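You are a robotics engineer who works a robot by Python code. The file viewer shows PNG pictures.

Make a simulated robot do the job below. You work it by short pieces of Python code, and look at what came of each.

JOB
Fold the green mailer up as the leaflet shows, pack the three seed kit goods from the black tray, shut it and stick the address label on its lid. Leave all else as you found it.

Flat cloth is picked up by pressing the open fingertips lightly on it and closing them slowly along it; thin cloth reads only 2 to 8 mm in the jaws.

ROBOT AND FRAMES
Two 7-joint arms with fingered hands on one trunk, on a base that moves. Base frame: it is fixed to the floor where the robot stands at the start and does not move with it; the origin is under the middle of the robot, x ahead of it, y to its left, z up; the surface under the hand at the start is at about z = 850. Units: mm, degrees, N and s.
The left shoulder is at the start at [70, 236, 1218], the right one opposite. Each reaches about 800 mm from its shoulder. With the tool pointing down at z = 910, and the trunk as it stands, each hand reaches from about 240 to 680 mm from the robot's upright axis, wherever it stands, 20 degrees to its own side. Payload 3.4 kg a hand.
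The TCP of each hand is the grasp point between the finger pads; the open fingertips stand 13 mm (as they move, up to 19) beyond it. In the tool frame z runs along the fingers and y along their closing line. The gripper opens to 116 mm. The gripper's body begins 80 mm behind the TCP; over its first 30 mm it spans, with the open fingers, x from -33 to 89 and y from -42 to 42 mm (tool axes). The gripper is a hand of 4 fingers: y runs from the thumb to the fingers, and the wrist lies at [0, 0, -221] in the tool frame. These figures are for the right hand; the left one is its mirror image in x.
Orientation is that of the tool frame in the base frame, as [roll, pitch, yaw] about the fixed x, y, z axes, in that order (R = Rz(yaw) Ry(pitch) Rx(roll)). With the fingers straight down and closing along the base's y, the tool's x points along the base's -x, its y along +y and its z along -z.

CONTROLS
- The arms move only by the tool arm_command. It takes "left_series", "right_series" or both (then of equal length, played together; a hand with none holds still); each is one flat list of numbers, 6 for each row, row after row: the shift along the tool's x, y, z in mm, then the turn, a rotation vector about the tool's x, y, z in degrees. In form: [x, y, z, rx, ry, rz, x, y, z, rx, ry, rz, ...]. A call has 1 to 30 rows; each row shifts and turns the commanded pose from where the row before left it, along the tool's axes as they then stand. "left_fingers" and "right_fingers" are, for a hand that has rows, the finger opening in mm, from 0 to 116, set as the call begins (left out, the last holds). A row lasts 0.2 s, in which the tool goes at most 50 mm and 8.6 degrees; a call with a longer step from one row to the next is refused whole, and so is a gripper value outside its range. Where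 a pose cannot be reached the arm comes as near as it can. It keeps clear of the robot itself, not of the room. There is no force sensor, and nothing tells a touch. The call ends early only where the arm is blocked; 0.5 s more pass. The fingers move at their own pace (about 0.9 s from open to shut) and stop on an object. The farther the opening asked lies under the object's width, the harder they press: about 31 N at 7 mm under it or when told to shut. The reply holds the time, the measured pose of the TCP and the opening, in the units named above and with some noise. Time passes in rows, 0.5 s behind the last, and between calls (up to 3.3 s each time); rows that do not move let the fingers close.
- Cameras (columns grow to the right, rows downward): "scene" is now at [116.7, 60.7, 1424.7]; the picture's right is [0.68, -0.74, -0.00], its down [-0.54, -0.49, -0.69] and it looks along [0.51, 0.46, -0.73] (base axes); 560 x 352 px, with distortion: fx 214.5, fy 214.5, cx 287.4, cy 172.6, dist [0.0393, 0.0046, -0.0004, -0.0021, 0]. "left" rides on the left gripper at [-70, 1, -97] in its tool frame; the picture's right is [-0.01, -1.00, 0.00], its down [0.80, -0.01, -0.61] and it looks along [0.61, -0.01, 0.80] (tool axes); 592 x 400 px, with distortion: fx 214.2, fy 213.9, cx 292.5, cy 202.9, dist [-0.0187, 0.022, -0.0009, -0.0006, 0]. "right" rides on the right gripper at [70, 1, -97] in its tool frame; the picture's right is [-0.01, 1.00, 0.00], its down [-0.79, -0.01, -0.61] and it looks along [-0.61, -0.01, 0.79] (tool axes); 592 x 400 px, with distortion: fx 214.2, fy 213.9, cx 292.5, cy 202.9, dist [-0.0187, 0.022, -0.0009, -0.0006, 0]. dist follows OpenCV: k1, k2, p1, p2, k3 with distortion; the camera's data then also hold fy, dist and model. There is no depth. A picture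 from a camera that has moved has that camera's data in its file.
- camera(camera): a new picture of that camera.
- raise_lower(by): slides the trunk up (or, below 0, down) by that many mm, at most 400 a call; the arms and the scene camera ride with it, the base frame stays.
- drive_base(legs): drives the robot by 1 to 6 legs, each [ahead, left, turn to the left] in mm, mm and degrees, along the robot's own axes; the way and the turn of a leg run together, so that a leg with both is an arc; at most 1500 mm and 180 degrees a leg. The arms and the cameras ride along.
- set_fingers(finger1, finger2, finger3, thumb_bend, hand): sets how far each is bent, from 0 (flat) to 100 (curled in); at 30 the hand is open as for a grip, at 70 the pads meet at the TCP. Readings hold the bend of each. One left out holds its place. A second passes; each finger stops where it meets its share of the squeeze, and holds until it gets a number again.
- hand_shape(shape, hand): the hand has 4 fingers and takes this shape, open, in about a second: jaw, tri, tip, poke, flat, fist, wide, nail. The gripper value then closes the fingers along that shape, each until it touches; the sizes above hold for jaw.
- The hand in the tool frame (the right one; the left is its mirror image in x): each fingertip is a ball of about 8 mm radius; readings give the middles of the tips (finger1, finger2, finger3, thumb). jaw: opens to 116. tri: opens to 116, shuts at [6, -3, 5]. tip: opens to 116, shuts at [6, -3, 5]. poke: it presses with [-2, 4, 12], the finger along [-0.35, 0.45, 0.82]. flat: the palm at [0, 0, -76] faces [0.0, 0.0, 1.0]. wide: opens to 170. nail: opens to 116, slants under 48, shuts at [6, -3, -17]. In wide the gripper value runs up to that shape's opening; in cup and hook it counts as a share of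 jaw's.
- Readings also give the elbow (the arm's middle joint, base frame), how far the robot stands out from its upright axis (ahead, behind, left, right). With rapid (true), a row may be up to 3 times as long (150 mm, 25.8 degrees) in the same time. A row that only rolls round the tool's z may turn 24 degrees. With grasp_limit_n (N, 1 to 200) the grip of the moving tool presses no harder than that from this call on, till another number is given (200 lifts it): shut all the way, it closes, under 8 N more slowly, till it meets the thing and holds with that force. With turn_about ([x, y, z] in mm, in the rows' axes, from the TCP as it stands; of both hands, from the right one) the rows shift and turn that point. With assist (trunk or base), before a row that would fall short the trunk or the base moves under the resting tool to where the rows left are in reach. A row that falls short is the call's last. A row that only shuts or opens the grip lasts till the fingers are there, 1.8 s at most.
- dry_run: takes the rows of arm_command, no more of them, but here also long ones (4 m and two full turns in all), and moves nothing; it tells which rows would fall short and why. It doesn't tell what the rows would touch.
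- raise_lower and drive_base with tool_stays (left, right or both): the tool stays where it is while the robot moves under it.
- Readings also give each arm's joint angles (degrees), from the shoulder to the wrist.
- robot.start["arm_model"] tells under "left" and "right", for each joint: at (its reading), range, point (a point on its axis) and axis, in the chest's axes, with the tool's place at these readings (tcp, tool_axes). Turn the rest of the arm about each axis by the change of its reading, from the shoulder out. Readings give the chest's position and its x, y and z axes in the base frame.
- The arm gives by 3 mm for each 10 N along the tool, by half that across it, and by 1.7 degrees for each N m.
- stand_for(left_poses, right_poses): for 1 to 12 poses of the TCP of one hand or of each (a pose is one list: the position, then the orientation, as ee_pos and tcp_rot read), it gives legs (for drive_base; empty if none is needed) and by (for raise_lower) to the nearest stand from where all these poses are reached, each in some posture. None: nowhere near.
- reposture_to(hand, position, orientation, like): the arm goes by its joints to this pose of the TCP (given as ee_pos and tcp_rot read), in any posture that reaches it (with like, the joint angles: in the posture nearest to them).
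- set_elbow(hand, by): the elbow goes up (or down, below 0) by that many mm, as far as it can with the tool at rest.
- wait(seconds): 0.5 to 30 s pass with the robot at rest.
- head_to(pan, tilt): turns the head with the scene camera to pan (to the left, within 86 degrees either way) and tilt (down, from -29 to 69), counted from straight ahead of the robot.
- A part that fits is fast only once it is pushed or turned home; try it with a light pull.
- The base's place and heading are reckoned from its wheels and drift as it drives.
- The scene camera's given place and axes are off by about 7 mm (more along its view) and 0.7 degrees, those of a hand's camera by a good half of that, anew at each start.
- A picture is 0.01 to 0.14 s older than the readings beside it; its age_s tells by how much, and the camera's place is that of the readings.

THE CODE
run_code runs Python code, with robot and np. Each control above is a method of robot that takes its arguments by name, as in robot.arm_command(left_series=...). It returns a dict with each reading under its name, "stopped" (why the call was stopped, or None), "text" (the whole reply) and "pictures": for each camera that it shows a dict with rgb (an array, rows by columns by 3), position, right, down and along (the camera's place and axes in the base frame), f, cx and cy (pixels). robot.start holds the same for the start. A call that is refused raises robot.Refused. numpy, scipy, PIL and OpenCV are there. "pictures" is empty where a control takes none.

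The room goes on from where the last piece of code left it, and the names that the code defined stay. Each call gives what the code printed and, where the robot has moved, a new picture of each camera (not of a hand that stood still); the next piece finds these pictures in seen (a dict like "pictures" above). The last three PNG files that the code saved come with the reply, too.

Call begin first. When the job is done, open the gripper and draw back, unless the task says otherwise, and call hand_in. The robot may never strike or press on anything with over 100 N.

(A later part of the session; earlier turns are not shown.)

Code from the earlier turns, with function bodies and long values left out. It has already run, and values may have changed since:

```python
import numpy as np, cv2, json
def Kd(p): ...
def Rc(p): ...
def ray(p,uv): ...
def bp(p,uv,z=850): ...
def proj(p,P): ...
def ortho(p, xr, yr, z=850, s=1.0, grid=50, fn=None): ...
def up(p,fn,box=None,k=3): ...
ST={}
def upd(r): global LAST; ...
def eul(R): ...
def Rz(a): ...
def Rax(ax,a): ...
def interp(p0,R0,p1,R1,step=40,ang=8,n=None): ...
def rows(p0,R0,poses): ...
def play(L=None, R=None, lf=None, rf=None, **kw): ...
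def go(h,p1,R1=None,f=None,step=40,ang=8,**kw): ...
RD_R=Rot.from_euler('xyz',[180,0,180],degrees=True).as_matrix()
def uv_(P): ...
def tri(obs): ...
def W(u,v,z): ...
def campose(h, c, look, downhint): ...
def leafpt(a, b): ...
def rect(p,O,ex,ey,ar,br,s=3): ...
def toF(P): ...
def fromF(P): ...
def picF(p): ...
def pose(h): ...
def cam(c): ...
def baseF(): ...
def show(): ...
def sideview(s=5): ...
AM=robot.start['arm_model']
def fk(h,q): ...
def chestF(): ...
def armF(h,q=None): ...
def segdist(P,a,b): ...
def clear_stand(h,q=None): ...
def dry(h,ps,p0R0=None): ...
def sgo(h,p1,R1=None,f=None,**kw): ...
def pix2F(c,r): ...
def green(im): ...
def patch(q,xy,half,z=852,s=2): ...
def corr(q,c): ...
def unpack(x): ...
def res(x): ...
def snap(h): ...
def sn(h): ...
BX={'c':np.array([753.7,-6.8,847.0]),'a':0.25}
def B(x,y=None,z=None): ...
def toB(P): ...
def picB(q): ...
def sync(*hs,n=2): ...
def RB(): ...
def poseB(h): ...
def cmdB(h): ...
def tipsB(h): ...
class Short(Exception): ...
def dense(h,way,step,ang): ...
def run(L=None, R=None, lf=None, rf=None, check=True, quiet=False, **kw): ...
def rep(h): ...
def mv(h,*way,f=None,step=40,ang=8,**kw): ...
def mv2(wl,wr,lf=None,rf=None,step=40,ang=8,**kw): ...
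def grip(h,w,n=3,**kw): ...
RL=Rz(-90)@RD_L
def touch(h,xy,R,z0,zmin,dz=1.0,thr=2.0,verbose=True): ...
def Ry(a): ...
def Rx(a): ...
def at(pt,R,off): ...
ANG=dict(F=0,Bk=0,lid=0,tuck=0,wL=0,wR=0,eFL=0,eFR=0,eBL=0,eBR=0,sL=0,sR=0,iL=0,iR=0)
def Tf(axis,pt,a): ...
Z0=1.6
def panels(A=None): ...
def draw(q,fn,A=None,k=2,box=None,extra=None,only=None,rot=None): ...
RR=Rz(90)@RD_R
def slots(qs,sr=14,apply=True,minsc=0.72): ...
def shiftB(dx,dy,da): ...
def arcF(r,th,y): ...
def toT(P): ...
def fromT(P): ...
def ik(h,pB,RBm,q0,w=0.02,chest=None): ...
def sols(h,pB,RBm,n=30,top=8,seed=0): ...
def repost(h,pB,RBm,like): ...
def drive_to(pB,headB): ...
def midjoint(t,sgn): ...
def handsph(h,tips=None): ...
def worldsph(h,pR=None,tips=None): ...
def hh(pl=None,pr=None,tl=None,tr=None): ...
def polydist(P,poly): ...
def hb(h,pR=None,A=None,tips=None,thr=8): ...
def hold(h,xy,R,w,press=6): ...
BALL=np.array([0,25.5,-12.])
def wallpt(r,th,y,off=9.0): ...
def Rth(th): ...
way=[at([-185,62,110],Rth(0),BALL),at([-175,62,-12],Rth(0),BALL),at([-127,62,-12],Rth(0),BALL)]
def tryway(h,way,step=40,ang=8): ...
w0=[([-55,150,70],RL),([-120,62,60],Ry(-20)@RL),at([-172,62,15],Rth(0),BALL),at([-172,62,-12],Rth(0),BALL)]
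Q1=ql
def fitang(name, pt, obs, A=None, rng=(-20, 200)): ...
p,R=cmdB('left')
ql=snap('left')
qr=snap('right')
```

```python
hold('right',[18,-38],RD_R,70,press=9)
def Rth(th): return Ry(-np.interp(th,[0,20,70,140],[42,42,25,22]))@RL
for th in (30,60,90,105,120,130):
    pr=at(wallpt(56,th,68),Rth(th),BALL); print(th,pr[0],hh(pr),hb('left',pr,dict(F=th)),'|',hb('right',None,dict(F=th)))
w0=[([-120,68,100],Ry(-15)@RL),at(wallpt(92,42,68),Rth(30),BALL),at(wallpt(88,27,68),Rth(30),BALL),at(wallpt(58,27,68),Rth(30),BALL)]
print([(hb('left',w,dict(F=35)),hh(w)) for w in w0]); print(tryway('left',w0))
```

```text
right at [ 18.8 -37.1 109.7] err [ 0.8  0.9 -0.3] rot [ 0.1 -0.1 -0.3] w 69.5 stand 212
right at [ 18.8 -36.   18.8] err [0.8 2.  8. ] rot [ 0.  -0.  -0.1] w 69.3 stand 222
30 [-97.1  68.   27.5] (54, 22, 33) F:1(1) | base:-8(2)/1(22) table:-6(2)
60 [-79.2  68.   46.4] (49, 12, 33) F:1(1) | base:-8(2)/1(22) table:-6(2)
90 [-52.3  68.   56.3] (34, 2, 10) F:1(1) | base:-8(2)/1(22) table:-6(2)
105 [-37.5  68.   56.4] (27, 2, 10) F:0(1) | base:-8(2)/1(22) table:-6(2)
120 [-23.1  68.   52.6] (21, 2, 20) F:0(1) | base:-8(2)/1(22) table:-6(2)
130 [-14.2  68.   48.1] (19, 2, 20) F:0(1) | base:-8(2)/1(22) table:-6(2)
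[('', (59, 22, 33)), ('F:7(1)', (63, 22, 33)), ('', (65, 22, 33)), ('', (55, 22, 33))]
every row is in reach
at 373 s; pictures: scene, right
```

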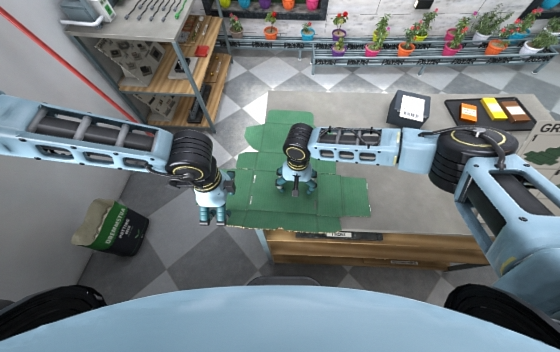

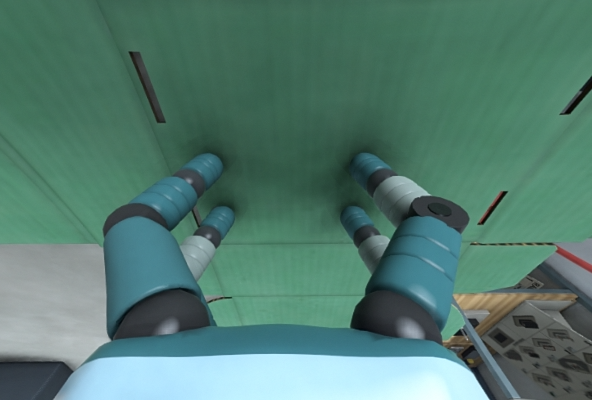

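```python
mv('left',*w0,step=20)
mv('left',*[at(wallpt(58,th,68),Rth(th),BALL) for th in range(34,119,7)],step=10); rep('right')
ql=snap('left'); slots([ql,snap('right')],minsc=0.85)
draw(ql,'a.png',dict(F=115))
mv('left',*[at(wallpt(58,th,68),Rth(th),BALL) for th in range(110,74,-7)],step=10)
ql=snap('left'); slots([ql,snap('right')],minsc=0.85)
draw(ql,'b.png',dict(F=90));
```

```text
left at [-99.9  69.8  25.8] err [-0.1  1.8  0.2] rot [ 0.1 -0.1 -0. ] w 45.7 
left at [-25.6  69.3  56.8] err [-1.5  1.3  1.7] rot [-0.2 -0.4 -0. ] w 45.8 
right at [ 18.1 -36.8  19.7] err [0.1 1.2 8.9] rot [-0.   0.  -0.2] w 69.7 stand 220
  slot 1 1 [2. 1.] 0.98 177
  slot 1 1 [-0.3  0. ] 0.98 201
shift [1.8 0.1 0.6] res 1.2
box {'c': array([680.1, 185.5, 847. ]), 'a': np.float64(-16.820620061068084)}
left at [-67.9  67.6  55.2] err [-0.9 -0.4  0.9] rot [-0.2 -0.1  0.3] w 45.7 
  slot 1 1 [0.3 1. ] 0.99 205
  slot -1 1 [-0.7  1.7] 0.96 161
  slot -1 -1 [-1.7  2. ] 0.88 287
  slot 1 1 [-0.7 -1. ] 0.98 200
  slot -1 -1 [-2.7  0.3] 0.97 134
shift [-1.3  0.8 -0.6] res 1.5
box {'c': array([679.1, 186.7, 847. ]), 'a': np.float64(-17.37389685421677)}
at 381 s; pictures: scene, left, a.png, b.png
```

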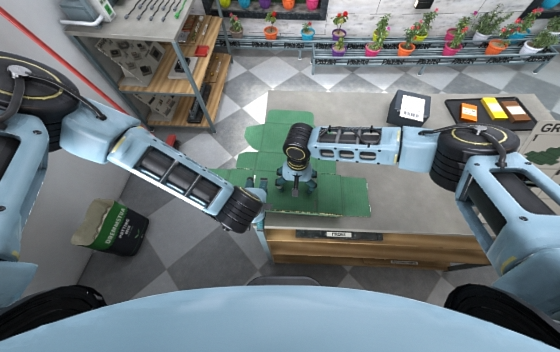

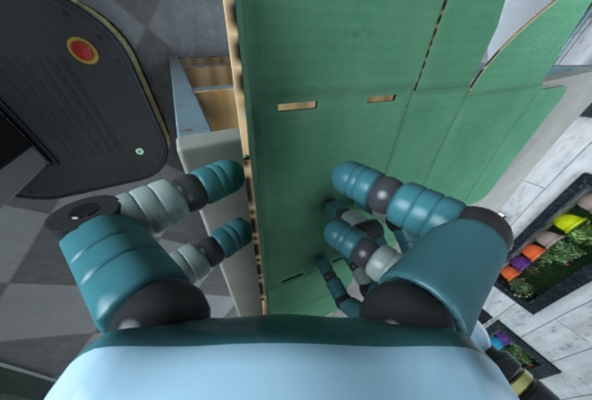

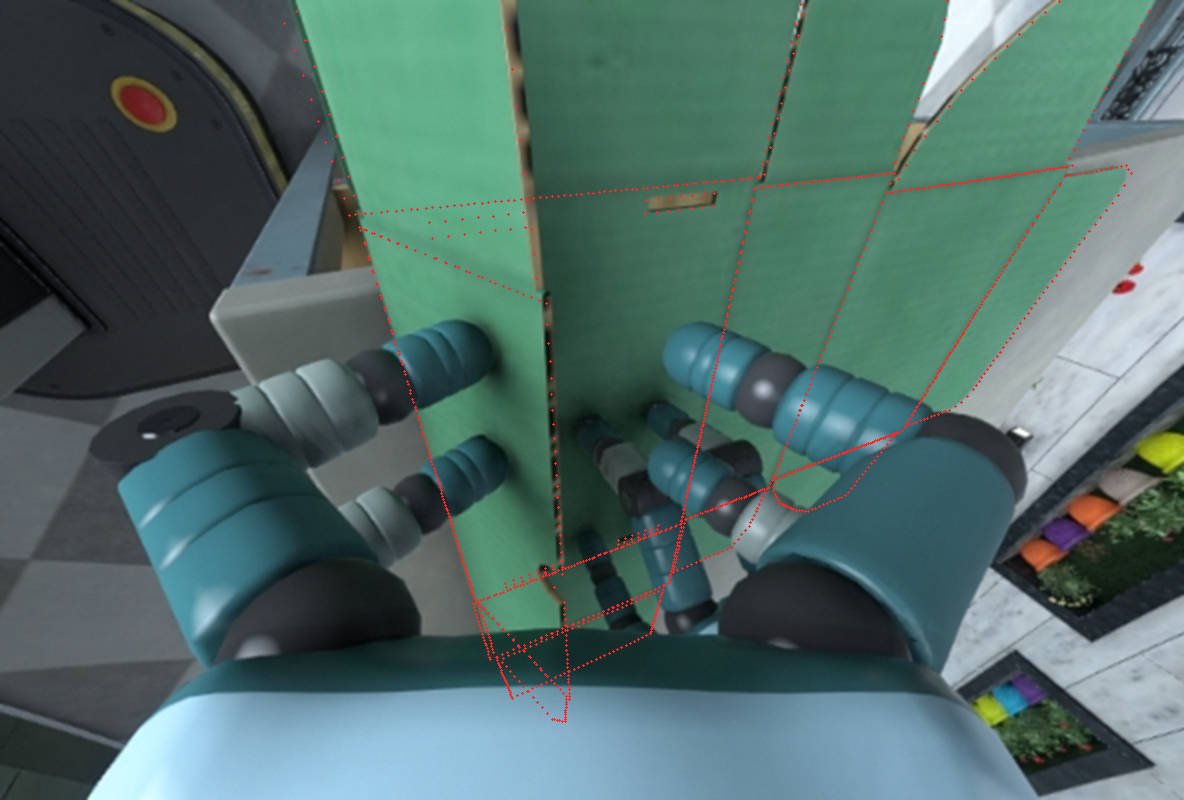

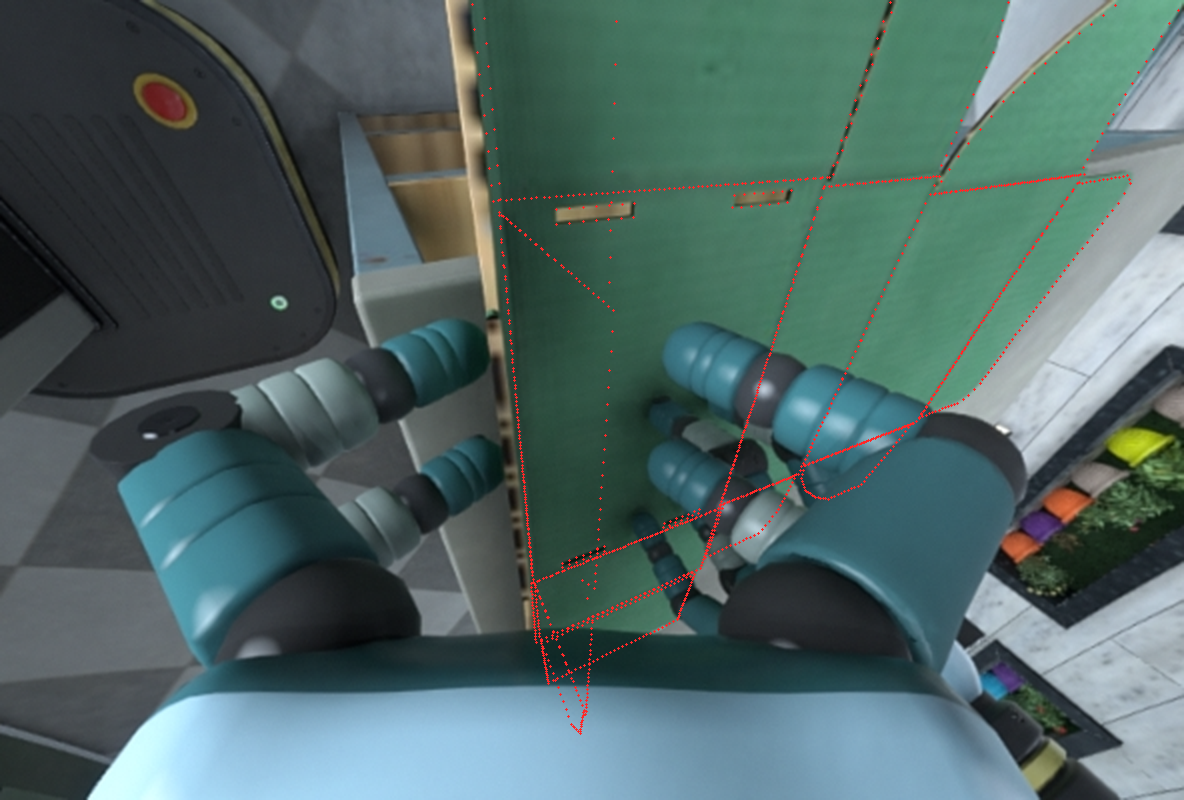

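```python
mv('left',*[at(wallpt(60,th,68),Rth(th),BALL) for th in (68,61,54)],step=10)
ql=snap('left')
draw(ql,'a.png',dict(F=70));
upd(robot.wait(seconds=5)); ql2=snap('left'); draw(ql2,'b.png',dict(F=70));
```

```text
left at [-86.3  69.3  47.9] err [-0.3  1.3  1.3] rot [0.3 0.  0.2] w 45.7
at 387 s; pictures: scene, right, left, a.png, b.png
```

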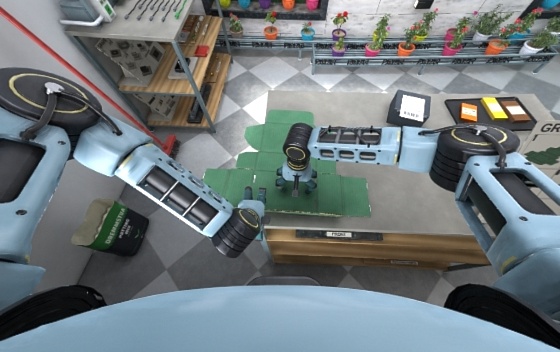

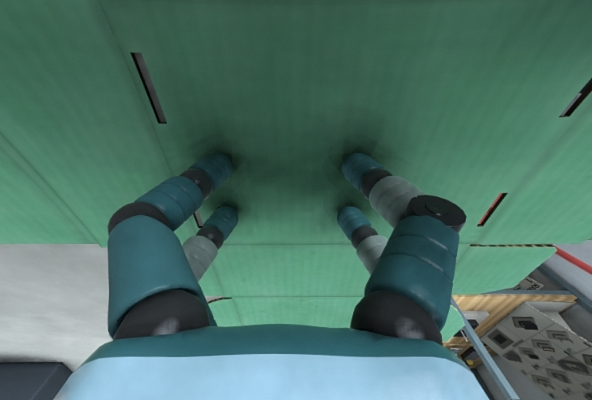

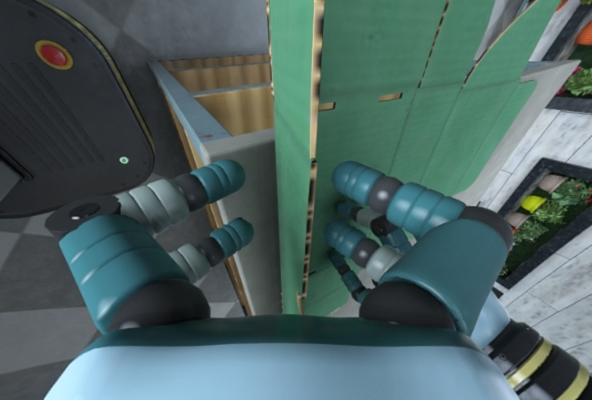

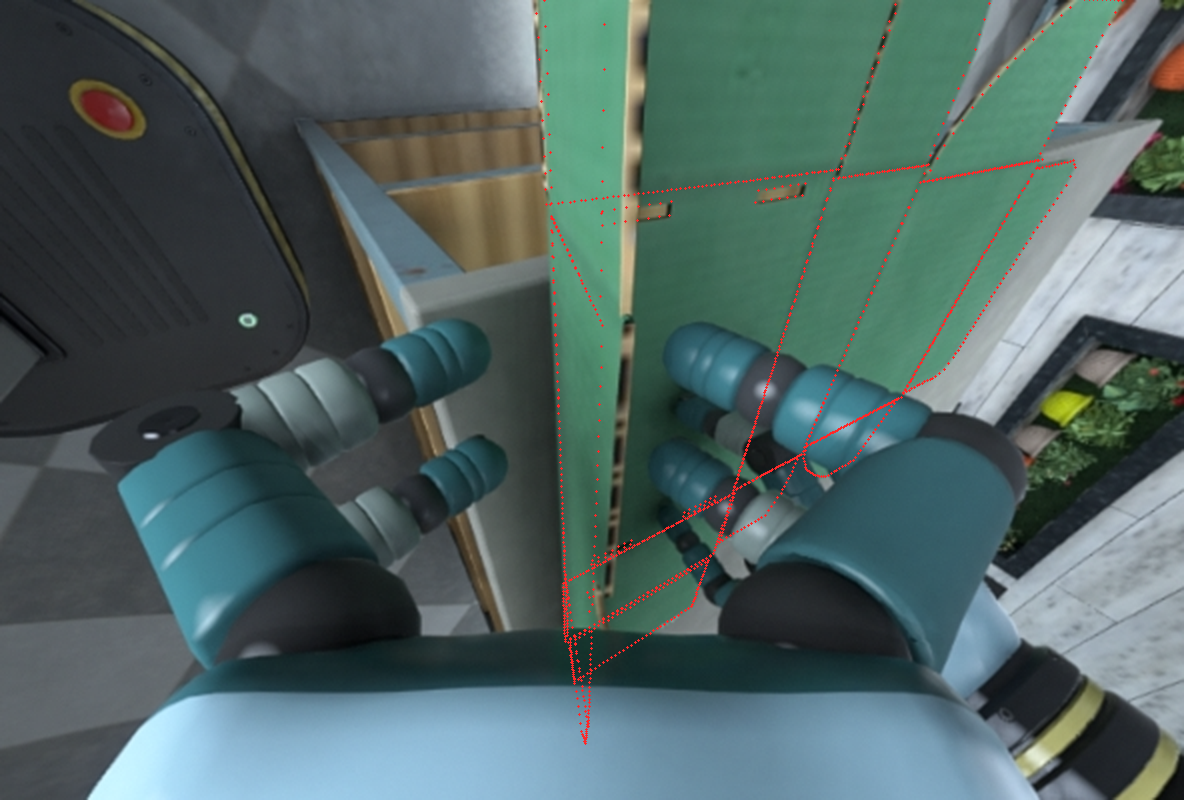

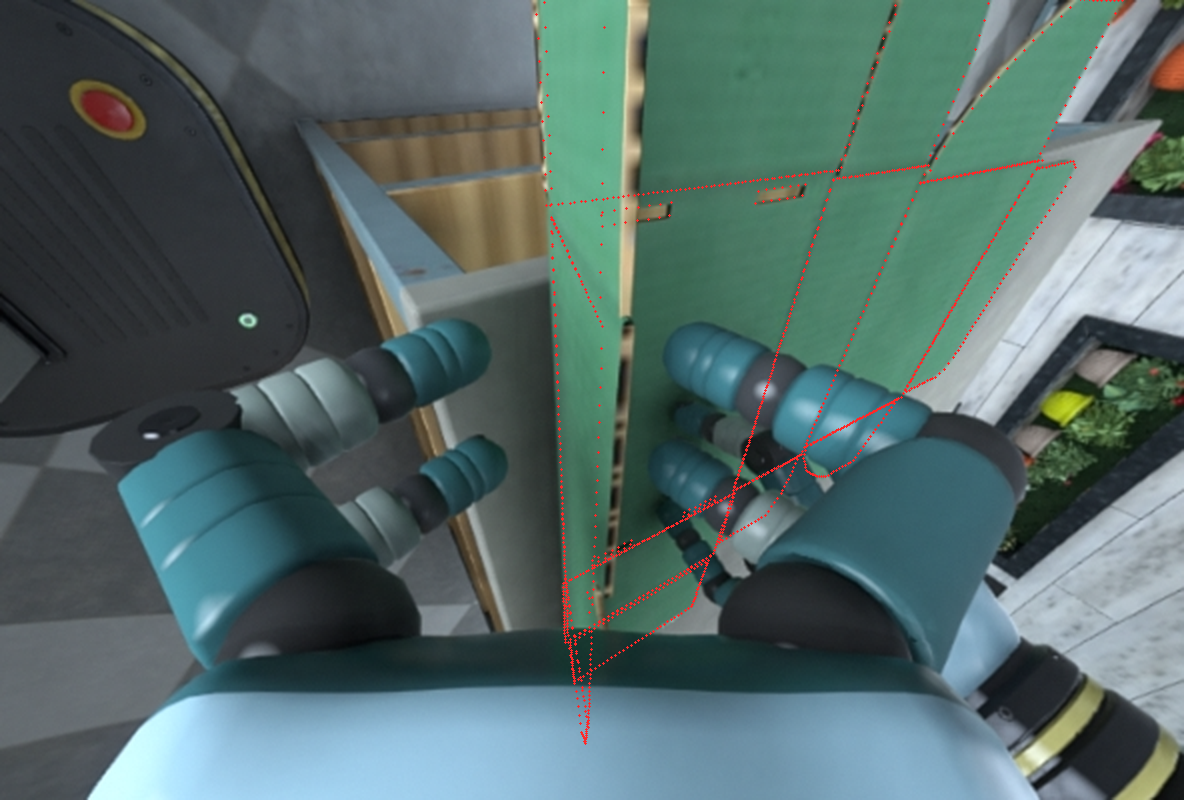

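```python
mv('left',*[at(wallpt(58,th,68),Rth(th),BALL) for th in list(range(66,131,8))+[136]],step=10)
ql=snap('left'); draw(ql,'a.png',dict(F=133))
mv('left',*[at(wallpt(58,th,68),Rth(th),BALL) for th in range(128,71,-8)],step=10)
ql=snap('left'); slots([ql,snap('right')],minsc=0.85)
draw(ql,'b.png',dict(F=88));
```

```text
left at [-9.5 69.9 47.7] err [-1.6  1.9  1.6] rot [ 0.  -0.   0.1] w 45.5 
left at [-71.9  69.4  54.4] err [-2.1  1.4  1.4] rot [-0.1 -0.2  0.3] w 46.2 
  slot 1 1 [-1.   0.3] 0.99 207
  slot 1 1 [0.3 0. ] 0.98 200
  slot -1 -1 [-0.3 -1. ] 0.98 134
shift [-0.3 -0.2  0.1] res 0.8
box {'c': array([678.8, 186.6, 847. ]), 'a': np.float64(-17.261471386071108)}
at 392 s; pictures: scene, left, a.png, b.png
```

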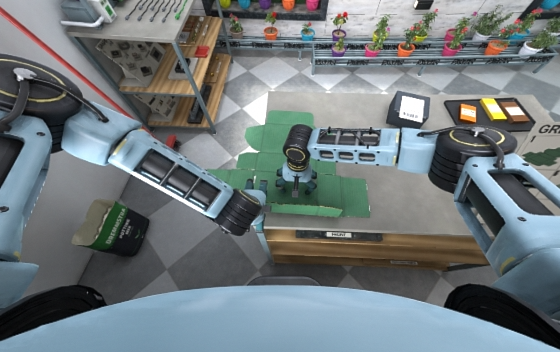

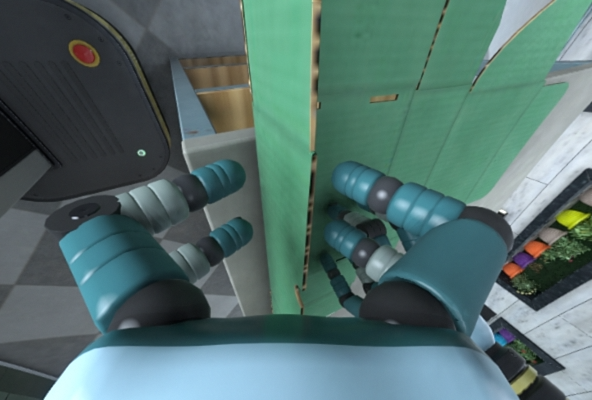

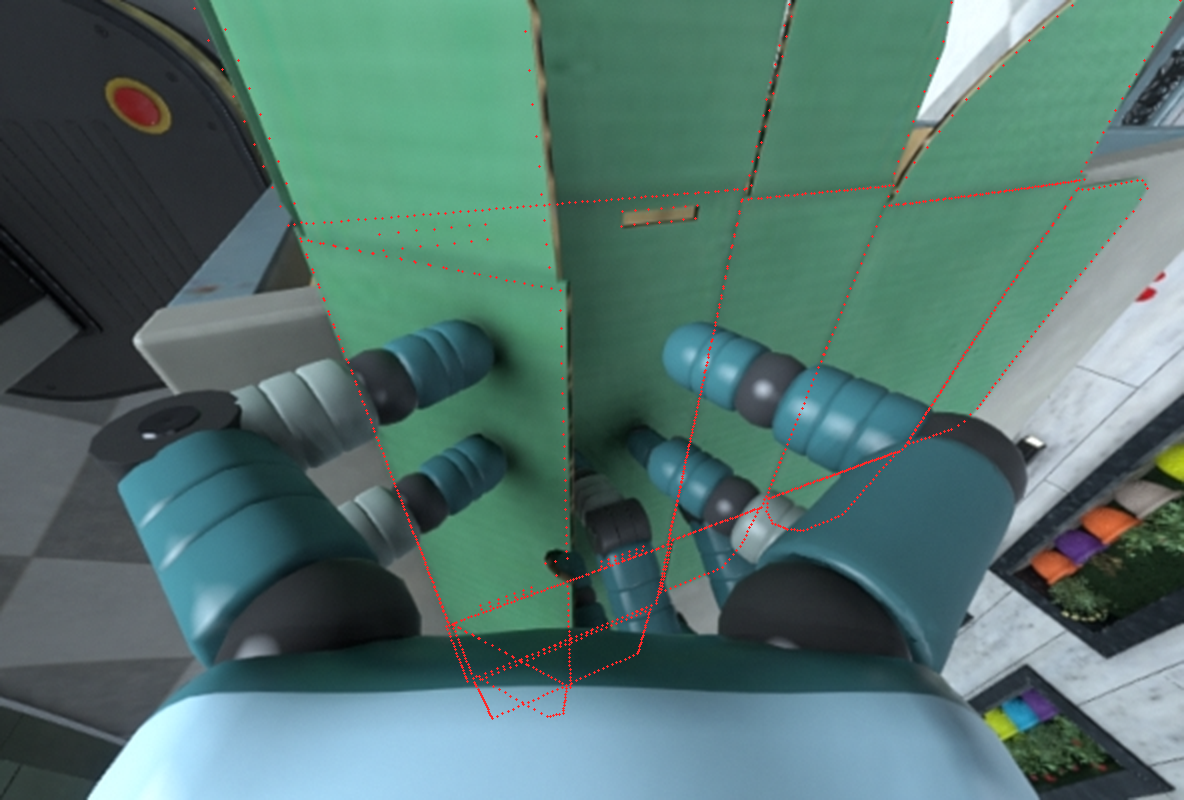

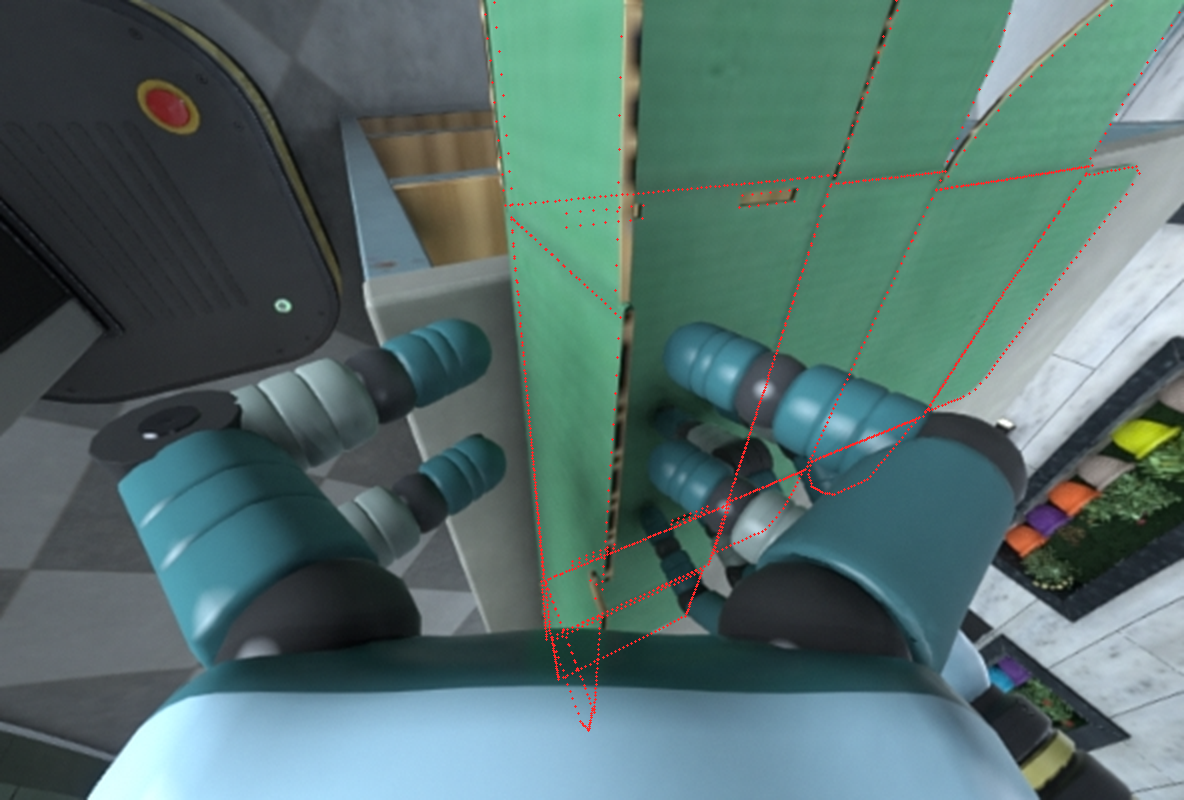

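```python
ANG['F']=88.5
p,R=cmdB('left')
mv('left',(p+[8,0,0],None),(p+[4,0,55],None),([-40,200,130],RL),([60,230,110],RL),step=20)
ql=snap('left'); slots([ql,snap('right')],minsc=0.85)
ortho(picB(ql),(-150,420),(0,300),z=0,s=2.2,grid=20,fn='a.png');
print(toB(fromT([[0,0,0],[560,0,0],[0,-300,0]])))
```

```text
left at [ 59.6 231.1 112.4] err [-0.4  1.1  2.4] rot [-0.1 -0.2  0.1] w 46.2 
  slot 1 1 [-1.   2.3] 0.93 288
  slot 1 1 [1. 0.] 0.98 199
  slot -1 -1 [ 0.  -0.7] 0.98 134
shift [-0.   0.2  0.2] res 2.0
box {'c': array([678.8, 186.8, 847. ]), 'a': np.float64(-17.1109822961002)}
[[-118.9   77.7    0. ]
 [ 440.6  101.2    0. ]
 [-106.3 -222.1    0. ]]
at 397 s; pictures: scene, left, a.png
```

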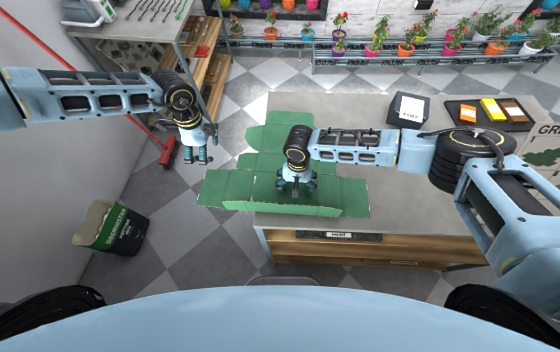

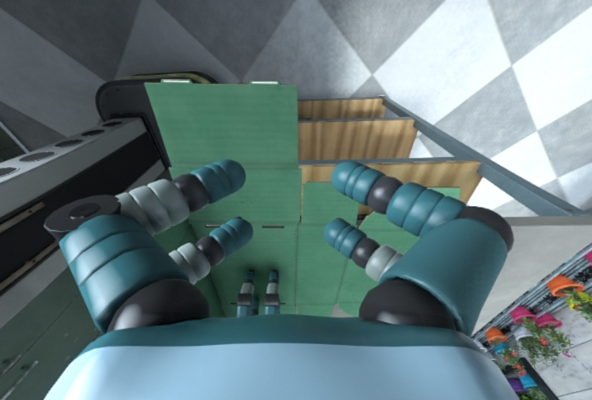

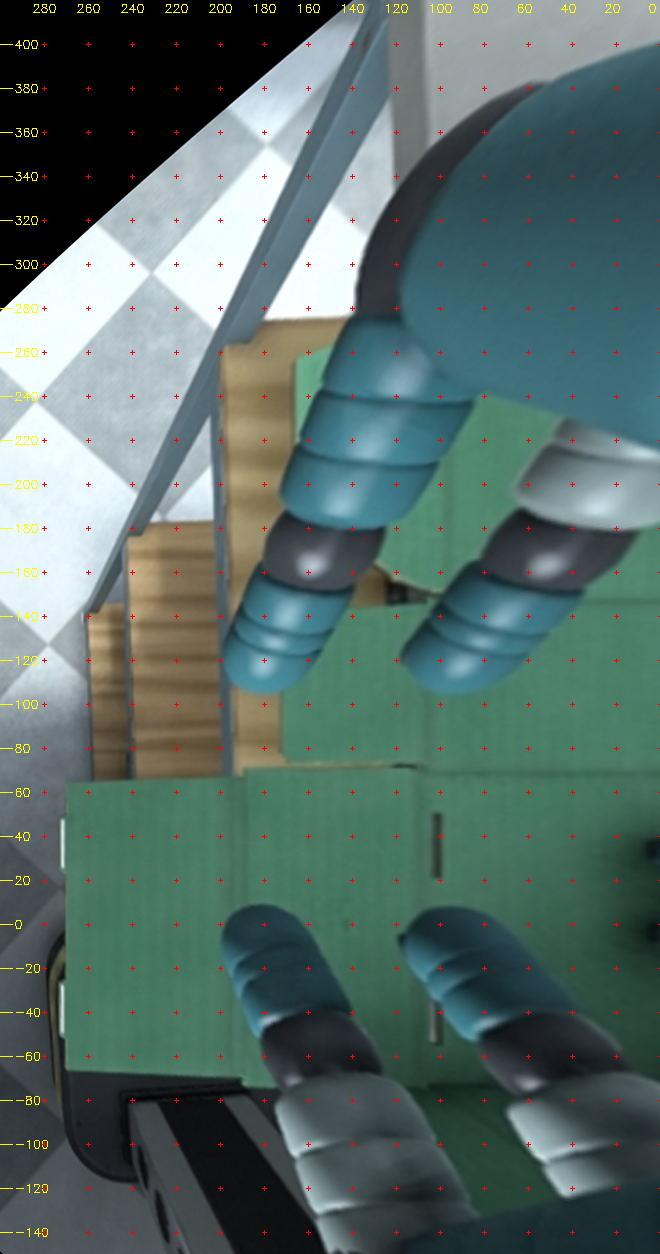

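```python
print(toB(bp(Q1,[[300/1.5,173/1.5]],847)))
TO=fromT([0,5,0])
SHUT_L=[[-19,5,4.3],[19,5,4.3],[19,-5,4.3],[-19,-5,4.3]]
R0=Rx(-90)@RL
def backpt(r,th,y,off=9.0):
    t=np.radians(th); return np.array([70.5+r*np.cos(t)+off*np.sin(t),y,Z0-0.8+r*np.sin(t)-off*np.cos(t)])
def backpose(th,extra=0):
    al=np.interp(th,[0,45,80,140],[3,5,22,28]); roll=np.interp(th,[0,70,140],[0,70,115]); y=np.interp(th,[0,52,75,140],[112,112,70,50])
    R=Ry(-th)@R0@Ry(al)@Rz(-(th-roll)*0)   # pitch into the wall
    R=Rax(R[:,2],-(th-roll))@R
    return at(backpt(58,th,y,9+extra),R,[19,0,6.5])
c,Cm=chestF(); chest=(c-[0,0,190],Cm)
q=np.array([60,30,-90,70,-70,30,60.])
Rh=Ry(-10)@RD_R; hp=([-16,-5,21],Rh)
for th in (0,15,30,45,60,75,90,105,120,135):
    pr=backpose(th); q,e,m=ik('left',pr[0],pr[1],q,chest=chest)
    print(th,pr[0],np.round(q),round(e),round(m),hh(pr,hp,SHUT_L),hb('left',pr,dict(Bk=th),SHUT_L),'|',hb('right',hp,dict(Bk=th)))
```

```text
[[-117.6   87.7    0. ]]
0 [128.5 117.5 -27.5] [ 58.  11. -52.   5. -36. 102. -29.] 6 3 (129, 21, 1) Bk:4(1) eBL:1(21) | base:0(0) table:3(0)
15 [133.9 117.3 -11.6] [ 60.  11. -51.   4. -38. 103. -42.] 7 2 (128, 21, 21) Bk:4(1) eBL:1(21) table:8(3) | base:0(0) table:3(0)
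30 [134.9 117.    5.2] [ 60.  12. -50.   7. -38. 103. -55.] 4 5 (124, 21, 21) Bk:4(2) eBL:1(21) table:7(3) | base:0(0) table:3(0)
45 [131.7 116.8  21.7] [ 61.  13. -50.  10. -38. 104. -67.] 0 8 (119, 1, 21) Bk:4(1) eBL:1(1)/1(21) | base:0(0) table:3(0)
60 [124.6  99.7  36.6] [ 64.   9. -49.   6. -41. 110. -82.] 10 4 (103, 1, 21) Bk:1(2)/2(21) eBL:2(21) wL:7(22) table:8(20) | base:0(0) table:3(0)
75 [113.4  69.8  48.7] [ 66.   5. -48.   6. -45. 113. -94.] 15 2 (82, 1, 21) Bk:0(1)/2(21) lid:6(22) table:-2(20) | base:0(0) table:3(0)
90 [99.4 64.  56.4] [  69.    4.  -50.    5.  -49.  114. -103.] 6 1 (67, 1, 21) Bk:-0(1)/2(21) lid:7(22) | base:0(0) table:3(0)
105 [84.2 59.  60.2] [  93.  -22.  -62.    3.  -51.  114. -152.] 329 1 (52, 1, 21) Bk:-1(1)/1(21) | base:0(0) lid:-6(34) tuck:3(32) table:3(0)
120 [68.8 54.1 60. ] [  90.  -22.  -71.    3.  -49.  114. -163.] 305 1 (36, 2, 21) Bk:-1(1)/-0(21) | base:0(0) lid:-29(31) tuck:-45(32) table:3(0)
135 [54.2 49.2 56. ] [  87.  -22.  -79.    3.  -49.  114. -171.] 276 1 (20, 2, 21) Bk:-1(1)/-1(21) | base:0(0) lid:-15(30) tuck:3(33) table:3(0)
at 397 s; pictures: none, as the robot has not moved
```

```python
def chest_at(xy,head,dz=0):
    c,Cm=chestF(); p=B(xy[0],xy[1],0); p[2]=c[2]+dz
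    return p,Rz(BX['a']+head)
chest=chest_at([-330,300],-35,-90)
def bestq(h,pr,chest,n=25):
    lo,hi=np.array(AM[h]['range']).T; rng=np.random.default_rng(0); out=[]
    for i in range(n):
        q0=rng.uniform(lo,hi); q0[:4]=np.array([70,40,-80,90])+rng.normal(0,15,4)
        q,e,m=ik(h,pr[0],pr[1],q0,chest=chest)
        if e<1: out.append((m,q))
    out.sort(key=lambda x:-x[0]); return out
for m,q in bestq('left',backpose(0),chest)[:8]: print(round(m),np.round(q))
def backpose(th,extra=0):
    al=np.interp(th,[0,45,80,140],[3,5,24,28]); roll=np.interp(th,[0,80,140],[0,80,120]); y=np.interp(th,[0,55,85,140],[112,112,70,50])
    R=Ry(-th)@R0@Ry(al); R=Rax(R[:,2],-(th-roll))@R
    return at(backpt(np.interp(th,[0,50,80],[58,58,64]),th,y,9+extra),R,[19,0,6.5])
q=np.array([50,30,-80,70,-40,60,0.])
for th in (0,15,30,45,60,68,75,90,105,120,135):
    pr=backpose(th); q,e,m=ik('left',pr[0],pr[1],q,chest=chest)
    print(th,pr[0],np.round(q),round(e),round(m),hh(pr,hp,SHUT_L),hb('left',pr,dict(Bk=th),SHUT_L))
print(ik('right',*hp,ST['right_joint angles'],chest=chest))
```

```text
68 [ 25.  46. -73.  76.  26.  45. -71.]
62 [  9.  39. -46.  76.  -3.  43. -54.]
59 [  6.  36. -39.  76. -12.  44. -49.]
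58 [ 36.  47. -89.  76.  40.  49. -79.]
48 [ 42.  47. -99.  76.  48.  52. -82.]
43 [  45.   47. -104.   76.   52.   53.  -84.]
41 [ -4.  18. -11.  76. -51.  53. -28.]
38 [  47.   46. -107.   76. -126.  -54.   95.]
0 [128.5 117.5 -27.5] [  7.  37. -42.  76.  -9.  43. -50.] 0 60 (129, 21, 1) Bk:4(1) eBL:1(21)
15 [133.9 117.3 -11.6] [  6.  38. -39.  78. -13.  43. -61.] 0 61 (128, 21, 21) Bk:4(1) eBL:1(21) table:8(3)
30 [134.9 117.    5.2] [  5.  39. -36.  81. -17.  43. -71.] 0 62 (124, 21, 21) Bk:4(2) eBL:1(21) table:7(3)
45 [131.7 116.8  21.7] [  4.  40. -33.  85. -22.  42. -81.] 0 59 (119, 1, 21) Bk:4(1) eBL:1(1)/1(21)
60 [125.6 107.   38.3] [  9.  37. -33.  80. -27.  52. -91.] 0 60 (107, 1, 21) Bk:1(2) eBL:1(2)/2(21) wL:8(22)
68 [120.5  94.3  47. ] [ 13.  35. -35.  78. -31.  56. -95.] 0 58 (97, 1, 21) Bk:0(1)/2(21) lid:5(22) eBL:2(21) wL:6(22)
75 [114.9  83.2  54.1] [ 17.  34. -36.  76. -34.  58. -98.] 0 57 (88, 1, 21) Bk:0(2)/3(21) lid:4(22) eBL:6(21) wL:5(22)
90 [99.4 66.2 63.7] [  21.   35.  -39.   80.  -41.   56. -100.] 0 58 (69, 1, 21) Bk:0(1)/2(21) lid:4(22)
105 [82.4 60.4 67.4] [  22.   39.  -42.   89.  -48.   49. -100.] 0 55 (51, 2, 21) Bk:-0(1)/1(21) lid:5(22)
120 [65.3 54.8 66.7] [ 24.  43. -47.  97. -57.  41. -97.] 0 47 (33, 2, 21) Bk:-1(1)/1(21) lid:5(22)
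135 [49.3 49.2 61.6] [ 27.  46. -54. 104. -70.  32. -91.] 0 40 (16, 2, 21) Bk:-1(1)/-0(21) lid:6(2)
(array([  80.6,   35. , -100.4,  109.2,   70.4,  -70.5,  -46.8]), np.float64(0.002082533527514266), np.float64(34.75866919170015))
at 397 s; pictures: none, as the robot has not moved
```

```python
mv('right',(cmdB('right')[0]+[0,0,70],None),([-10,-120,190],RD_R),f=116)
mv('left',([0,230,170],RL),f=46)
upd(robot.hand_shape(shape='jaw',hand='left'))
drive_to([-410,300],-35); drive_to([-330,300],-35)
print(cmdB('left')[0],cmdB('right')[0])
upd(robot.raise_lower(by=-70)); sync('left','right')
upd(robot.head_to(pan=-5,tilt=55))
mv('right',([-40,-20,170],RD_R))
qr,qs=snap('right'),snap('scene'); slots([qr],sr=20)
draw(qs,'a.png',k=3); draw(qr,'b.png'); show()
```

```text
right at [ -10.2 -118.9  190.4] err [-0.2  1.1  0.4] rot [ 0.3 -0.  -0.3] w 115.9 stand 194
left at [ -0.7 230.5 172.3] err [-0.7  0.5  2.3] rot [-0.1 -0.   0. ] w 46.2 
base in B [-412.9  298.3] -34.78901770389977
base in B [-332.1  299.5] -34.48901770389982
[154.9 242.6 170.9] [-72.5 -23.6 191. ]
right at [-39.6 -20.4 169.4] err [ 0.4 -0.4 -0.6] rot [0.3 0.  0.2] w 115.9 stand 451
  slot 1 1 [-0.7 -2.7] 0.95 328
  slot 1 -1 [-2.  -3.7] 0.95 317
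shift [-1.3 -2.9 -0.4] res 0.5
box {'c': array([676.6, 184.4, 847. ]), 'a': np.float64(-17.48639186757667)}
left [899.4 373.4 948.3] [-179.9   -0.1 -146.1] 115.4 [108.3, 56.7, -120.2, 114.4, -87.0, 72.3, 50.6] elbow [ 954.5  662.1 1260.2]
right [ 635.   179.  1016.4] [179.7   0.  163.1] 115.9 [87.8, 37.2, -84.2, 110.9, 89.9, -94.6, -51.4] elbow [ 341.3   95.8 1213.6]
base (array([449.5, 570.8]), -51.60000000000002) chest [ 453.4  566.7 1220.6] t 414.6
at 415 s; pictures: scene, right, left, a.png, b.png
```

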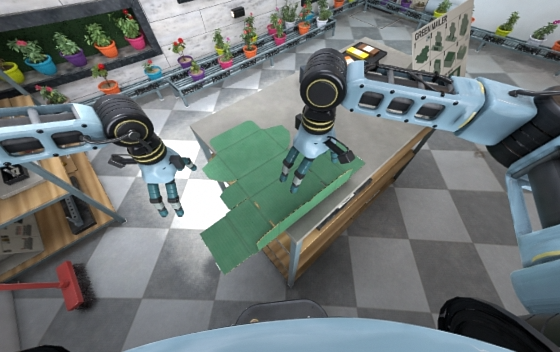

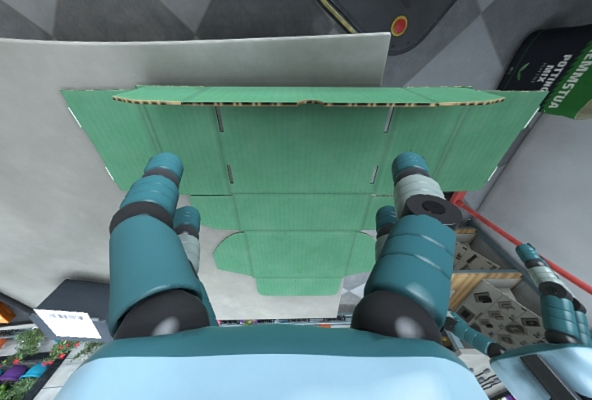

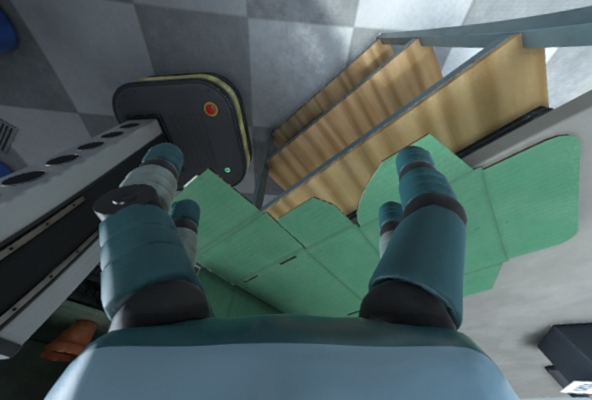

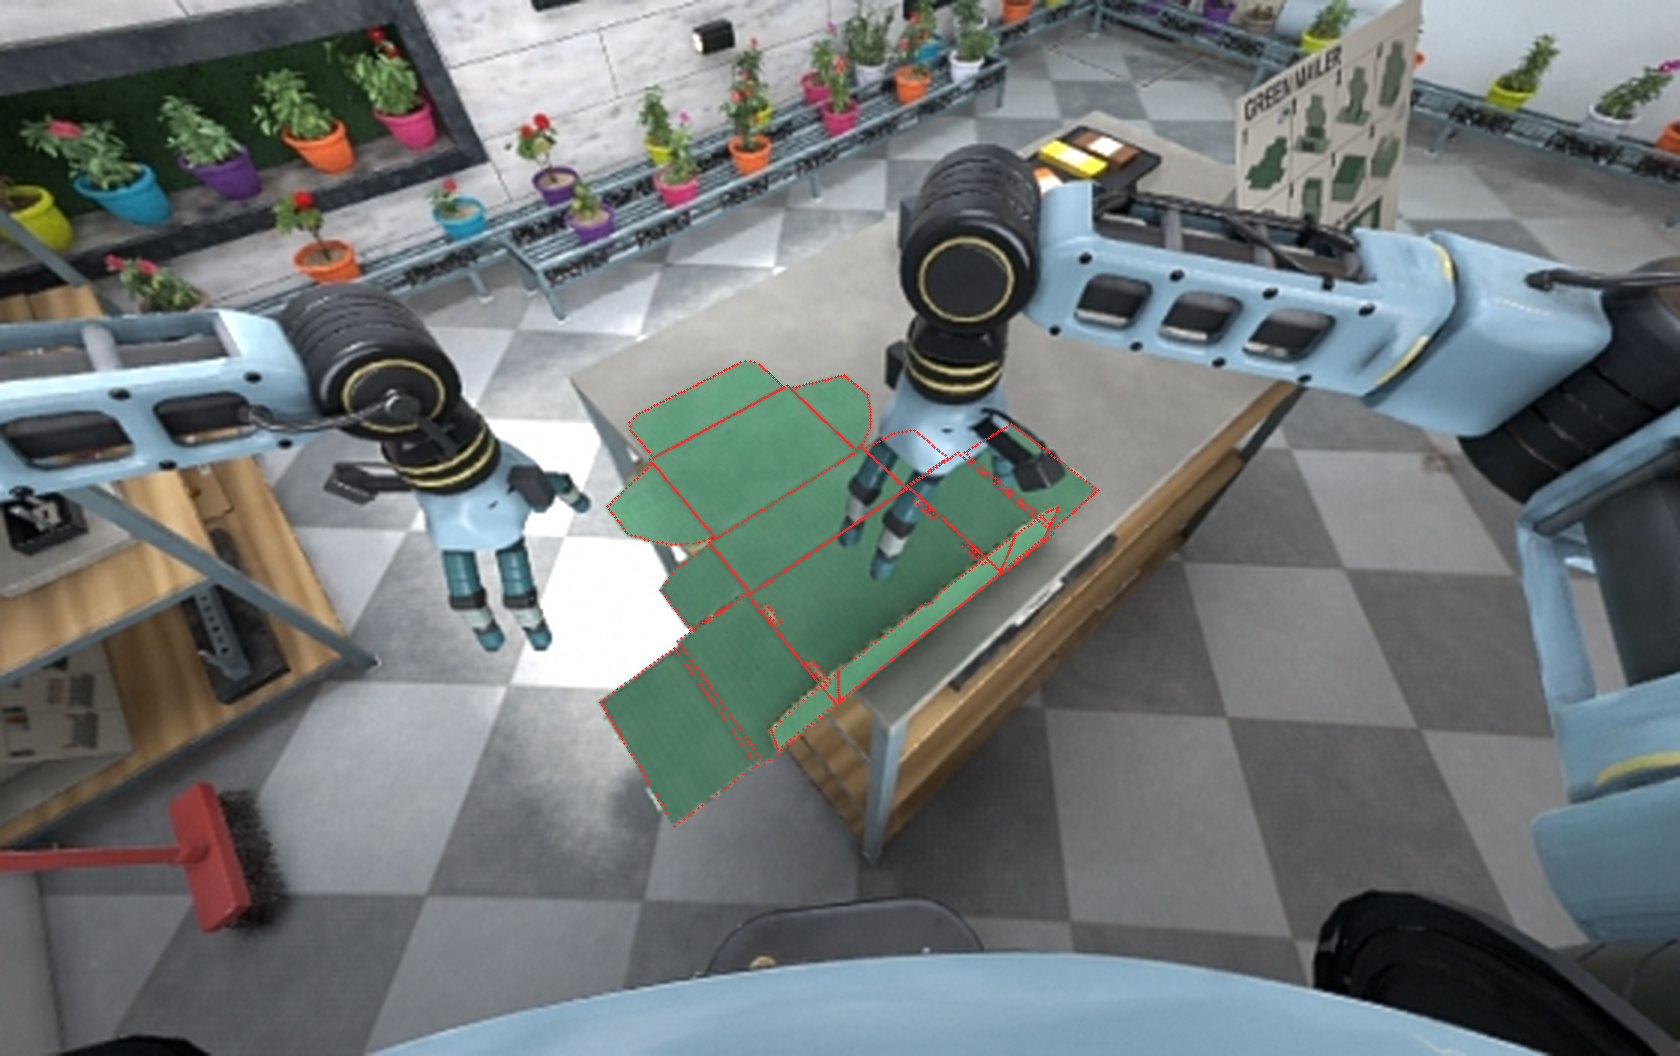

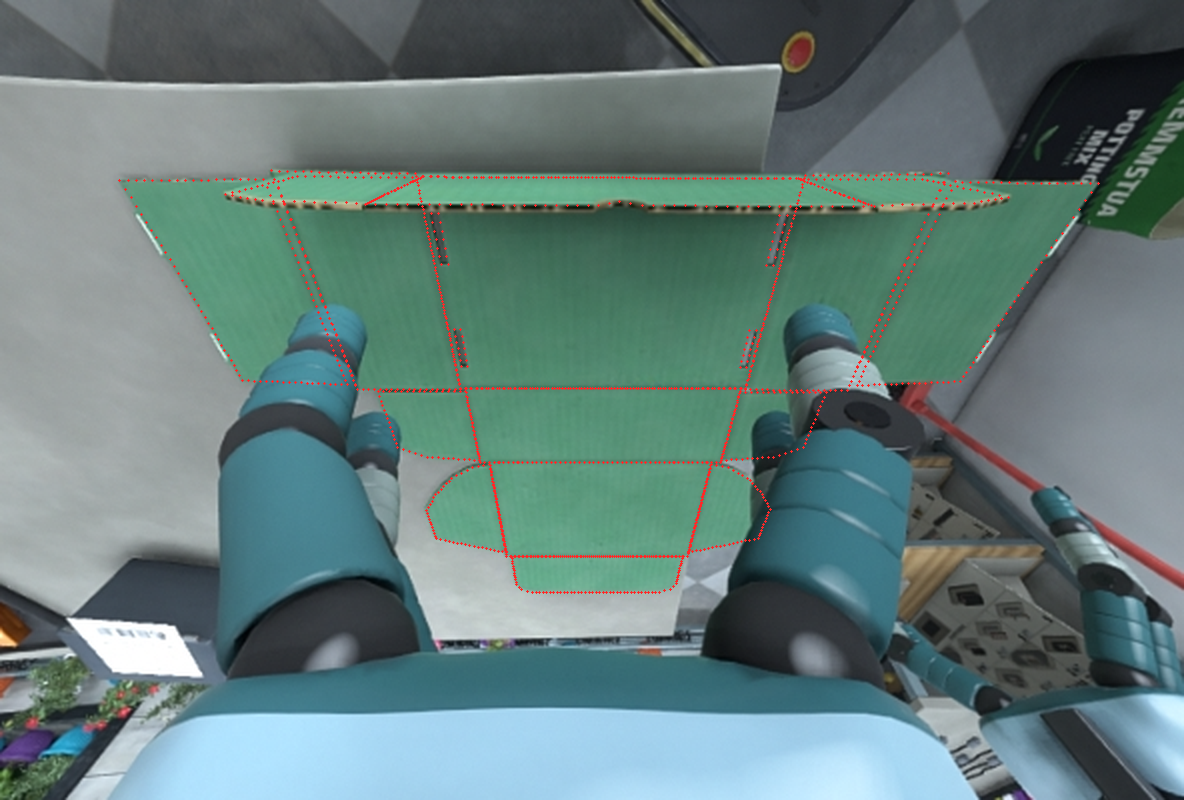

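```python
P=bp(qr,[[390,32.5],[337.5,318],[100,42]],847); print(toB(P))
TO=P[0].copy(); TA=np.degrees(np.arctan2(*(P[1]-P[0])[[1,0]])); print(TO,TA,toB(fromT([245,0,0])))
hp=([-14,-15,21.5],Rh)
mv('right',([-14,-15,120],Rh),f=108); mv('right',([-14,-15,45],Rh),step=20); sync('right')
mv('right',([-14,-15,26],Rh),([-14,-15,13],Rh),step=8); print(tipsB('right'))
for th in (90,105,120,135): print(hh(backpose(th),None,SHUT_L),hb('right',poseB('right'),dict(Bk=th)))
grip('left',0,n=5,grasp_limit_n=10)
pr=backpose(0,10); start=(pr[0]+[25,140,110],pr[1])
q,e,m=ik('left',*start,[30,50,-75,90,20,40,-65]); print(q,e,m)
```

```text
[[-119.9   81.     0. ]
 [ 475.8  109.2    0. ]
 [-109.  -203.     0. ]]
[586.6 297.7 847. ] -14.781474768024841 [124.8  92.6   0. ]
right at [-13.8 -14.9 119. ] err [ 0.2  0.1 -1. ] rot [-0.   0.1  0.1] w 105.5 stand 449
right at [-13.5 -15.1  43.3] err [ 0.5 -0.1 -1.7] rot [-0.  -0.   0.2] w 108.1 stand 441
right at [-15.6 -14.6  20.4] err [-1.6  0.4  7.4] rot [0.1 0.  0.1] w 107.9 stand 442
[[-33.4  47.   12.2]
 [  3.4  47.5  18.9]
 [  3.6 -76.1  19.9]
 [-33.2 -76.5  12. ]]
(69, 1, 21) base:-1(3) table:1(3)
(52, 1, 21) base:-1(3) lid:-6(34) tuck:3(32) table:1(3)
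(34, 2, 21) base:-1(3) lid:-29(31) tuck:-45(32) table:1(3)
(17, 2, 21) base:-1(3) lid:-15(30) tuck:3(33) table:1(3)
left at [156.4 247.2 101.4] err [0.6 0.  0.1] rot [-0.1 -0.1  0. ] w 0.1 
[ 18.7  75.5 -69.6  95.3  29.3  55.  -66.9] 0.0022730093734366686 48.66634961602746
at 426 s; pictures: scene, right, left
```

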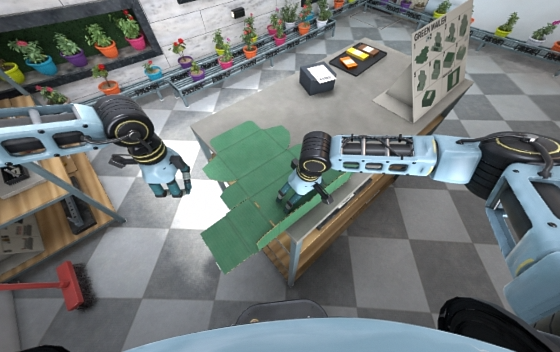

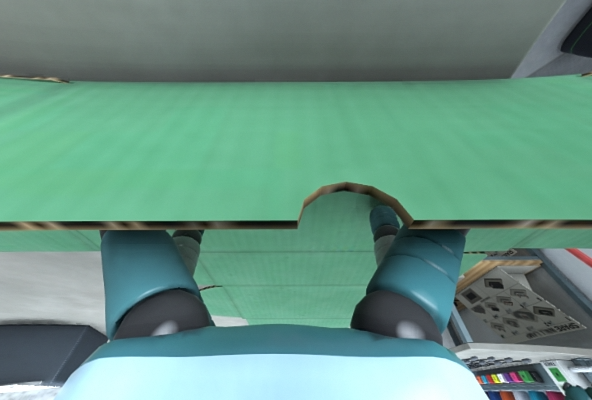

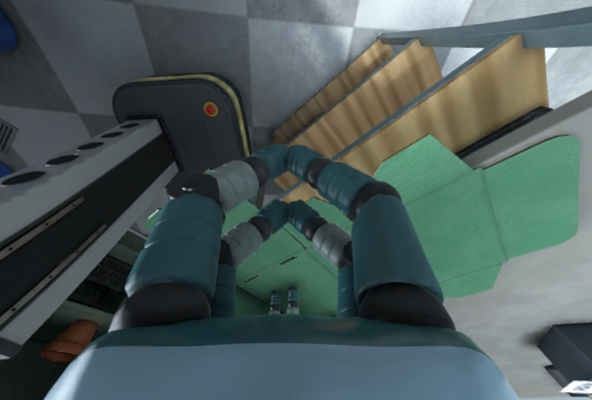

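```python
pr=backpose(0,9)
way=[(pr[0]+[25,125,130],pr[1]),(pr[0]+[12,105,0],pr[1]),(pr[0]+[0,30,0],pr[1])]
t=tryway('left',way); print(t)
if 'every' not in t:
    q,e,m=ik('left',pr[0]+[25,125,150],pr[1],[30,50,-75,90,20,40,-65]); repost('left',pr[0]+[25,125,150],pr[1],q)
print([hb('left',w) for w in way])
mv('left',*way,step=25); sync('left'); mv('left',pr,step=10); show()
draw(snap('left'),'a.png');
```

```text
every row is in reach
['', '', '']
left at [128.2 147.8 -36.6] err [-0.3  0.3 -0.1] rot [-0.2 -0.2  0.1] w 0.1 
left at [129.5 116.9 -37.3] err [ 1.  -0.6 -0.8] rot [-0.2 -0.2 -0.1] w 0.1 
left [835.3 257.  809.7] [ -2.9 -86.8  75.3] 0.1 [47.8, 39.5, -113.6, 67.2, 58.0, 60.2, -85.1] elbow [ 900.8  628.3 1059.6]
right [657.4 175.  867.1] [180.    9.7 162.8] 107.0 [73.6, 36.9, -96.0, 107.8, 65.9, -71.7, -49.7] elbow [ 336.4  103.7 1149.4]
base (array([449.5, 570.8]), -51.60000000000002) chest [ 451.2  568.7 1220.6] t 433.0
at 433 s; pictures: scene, left, a.png
```

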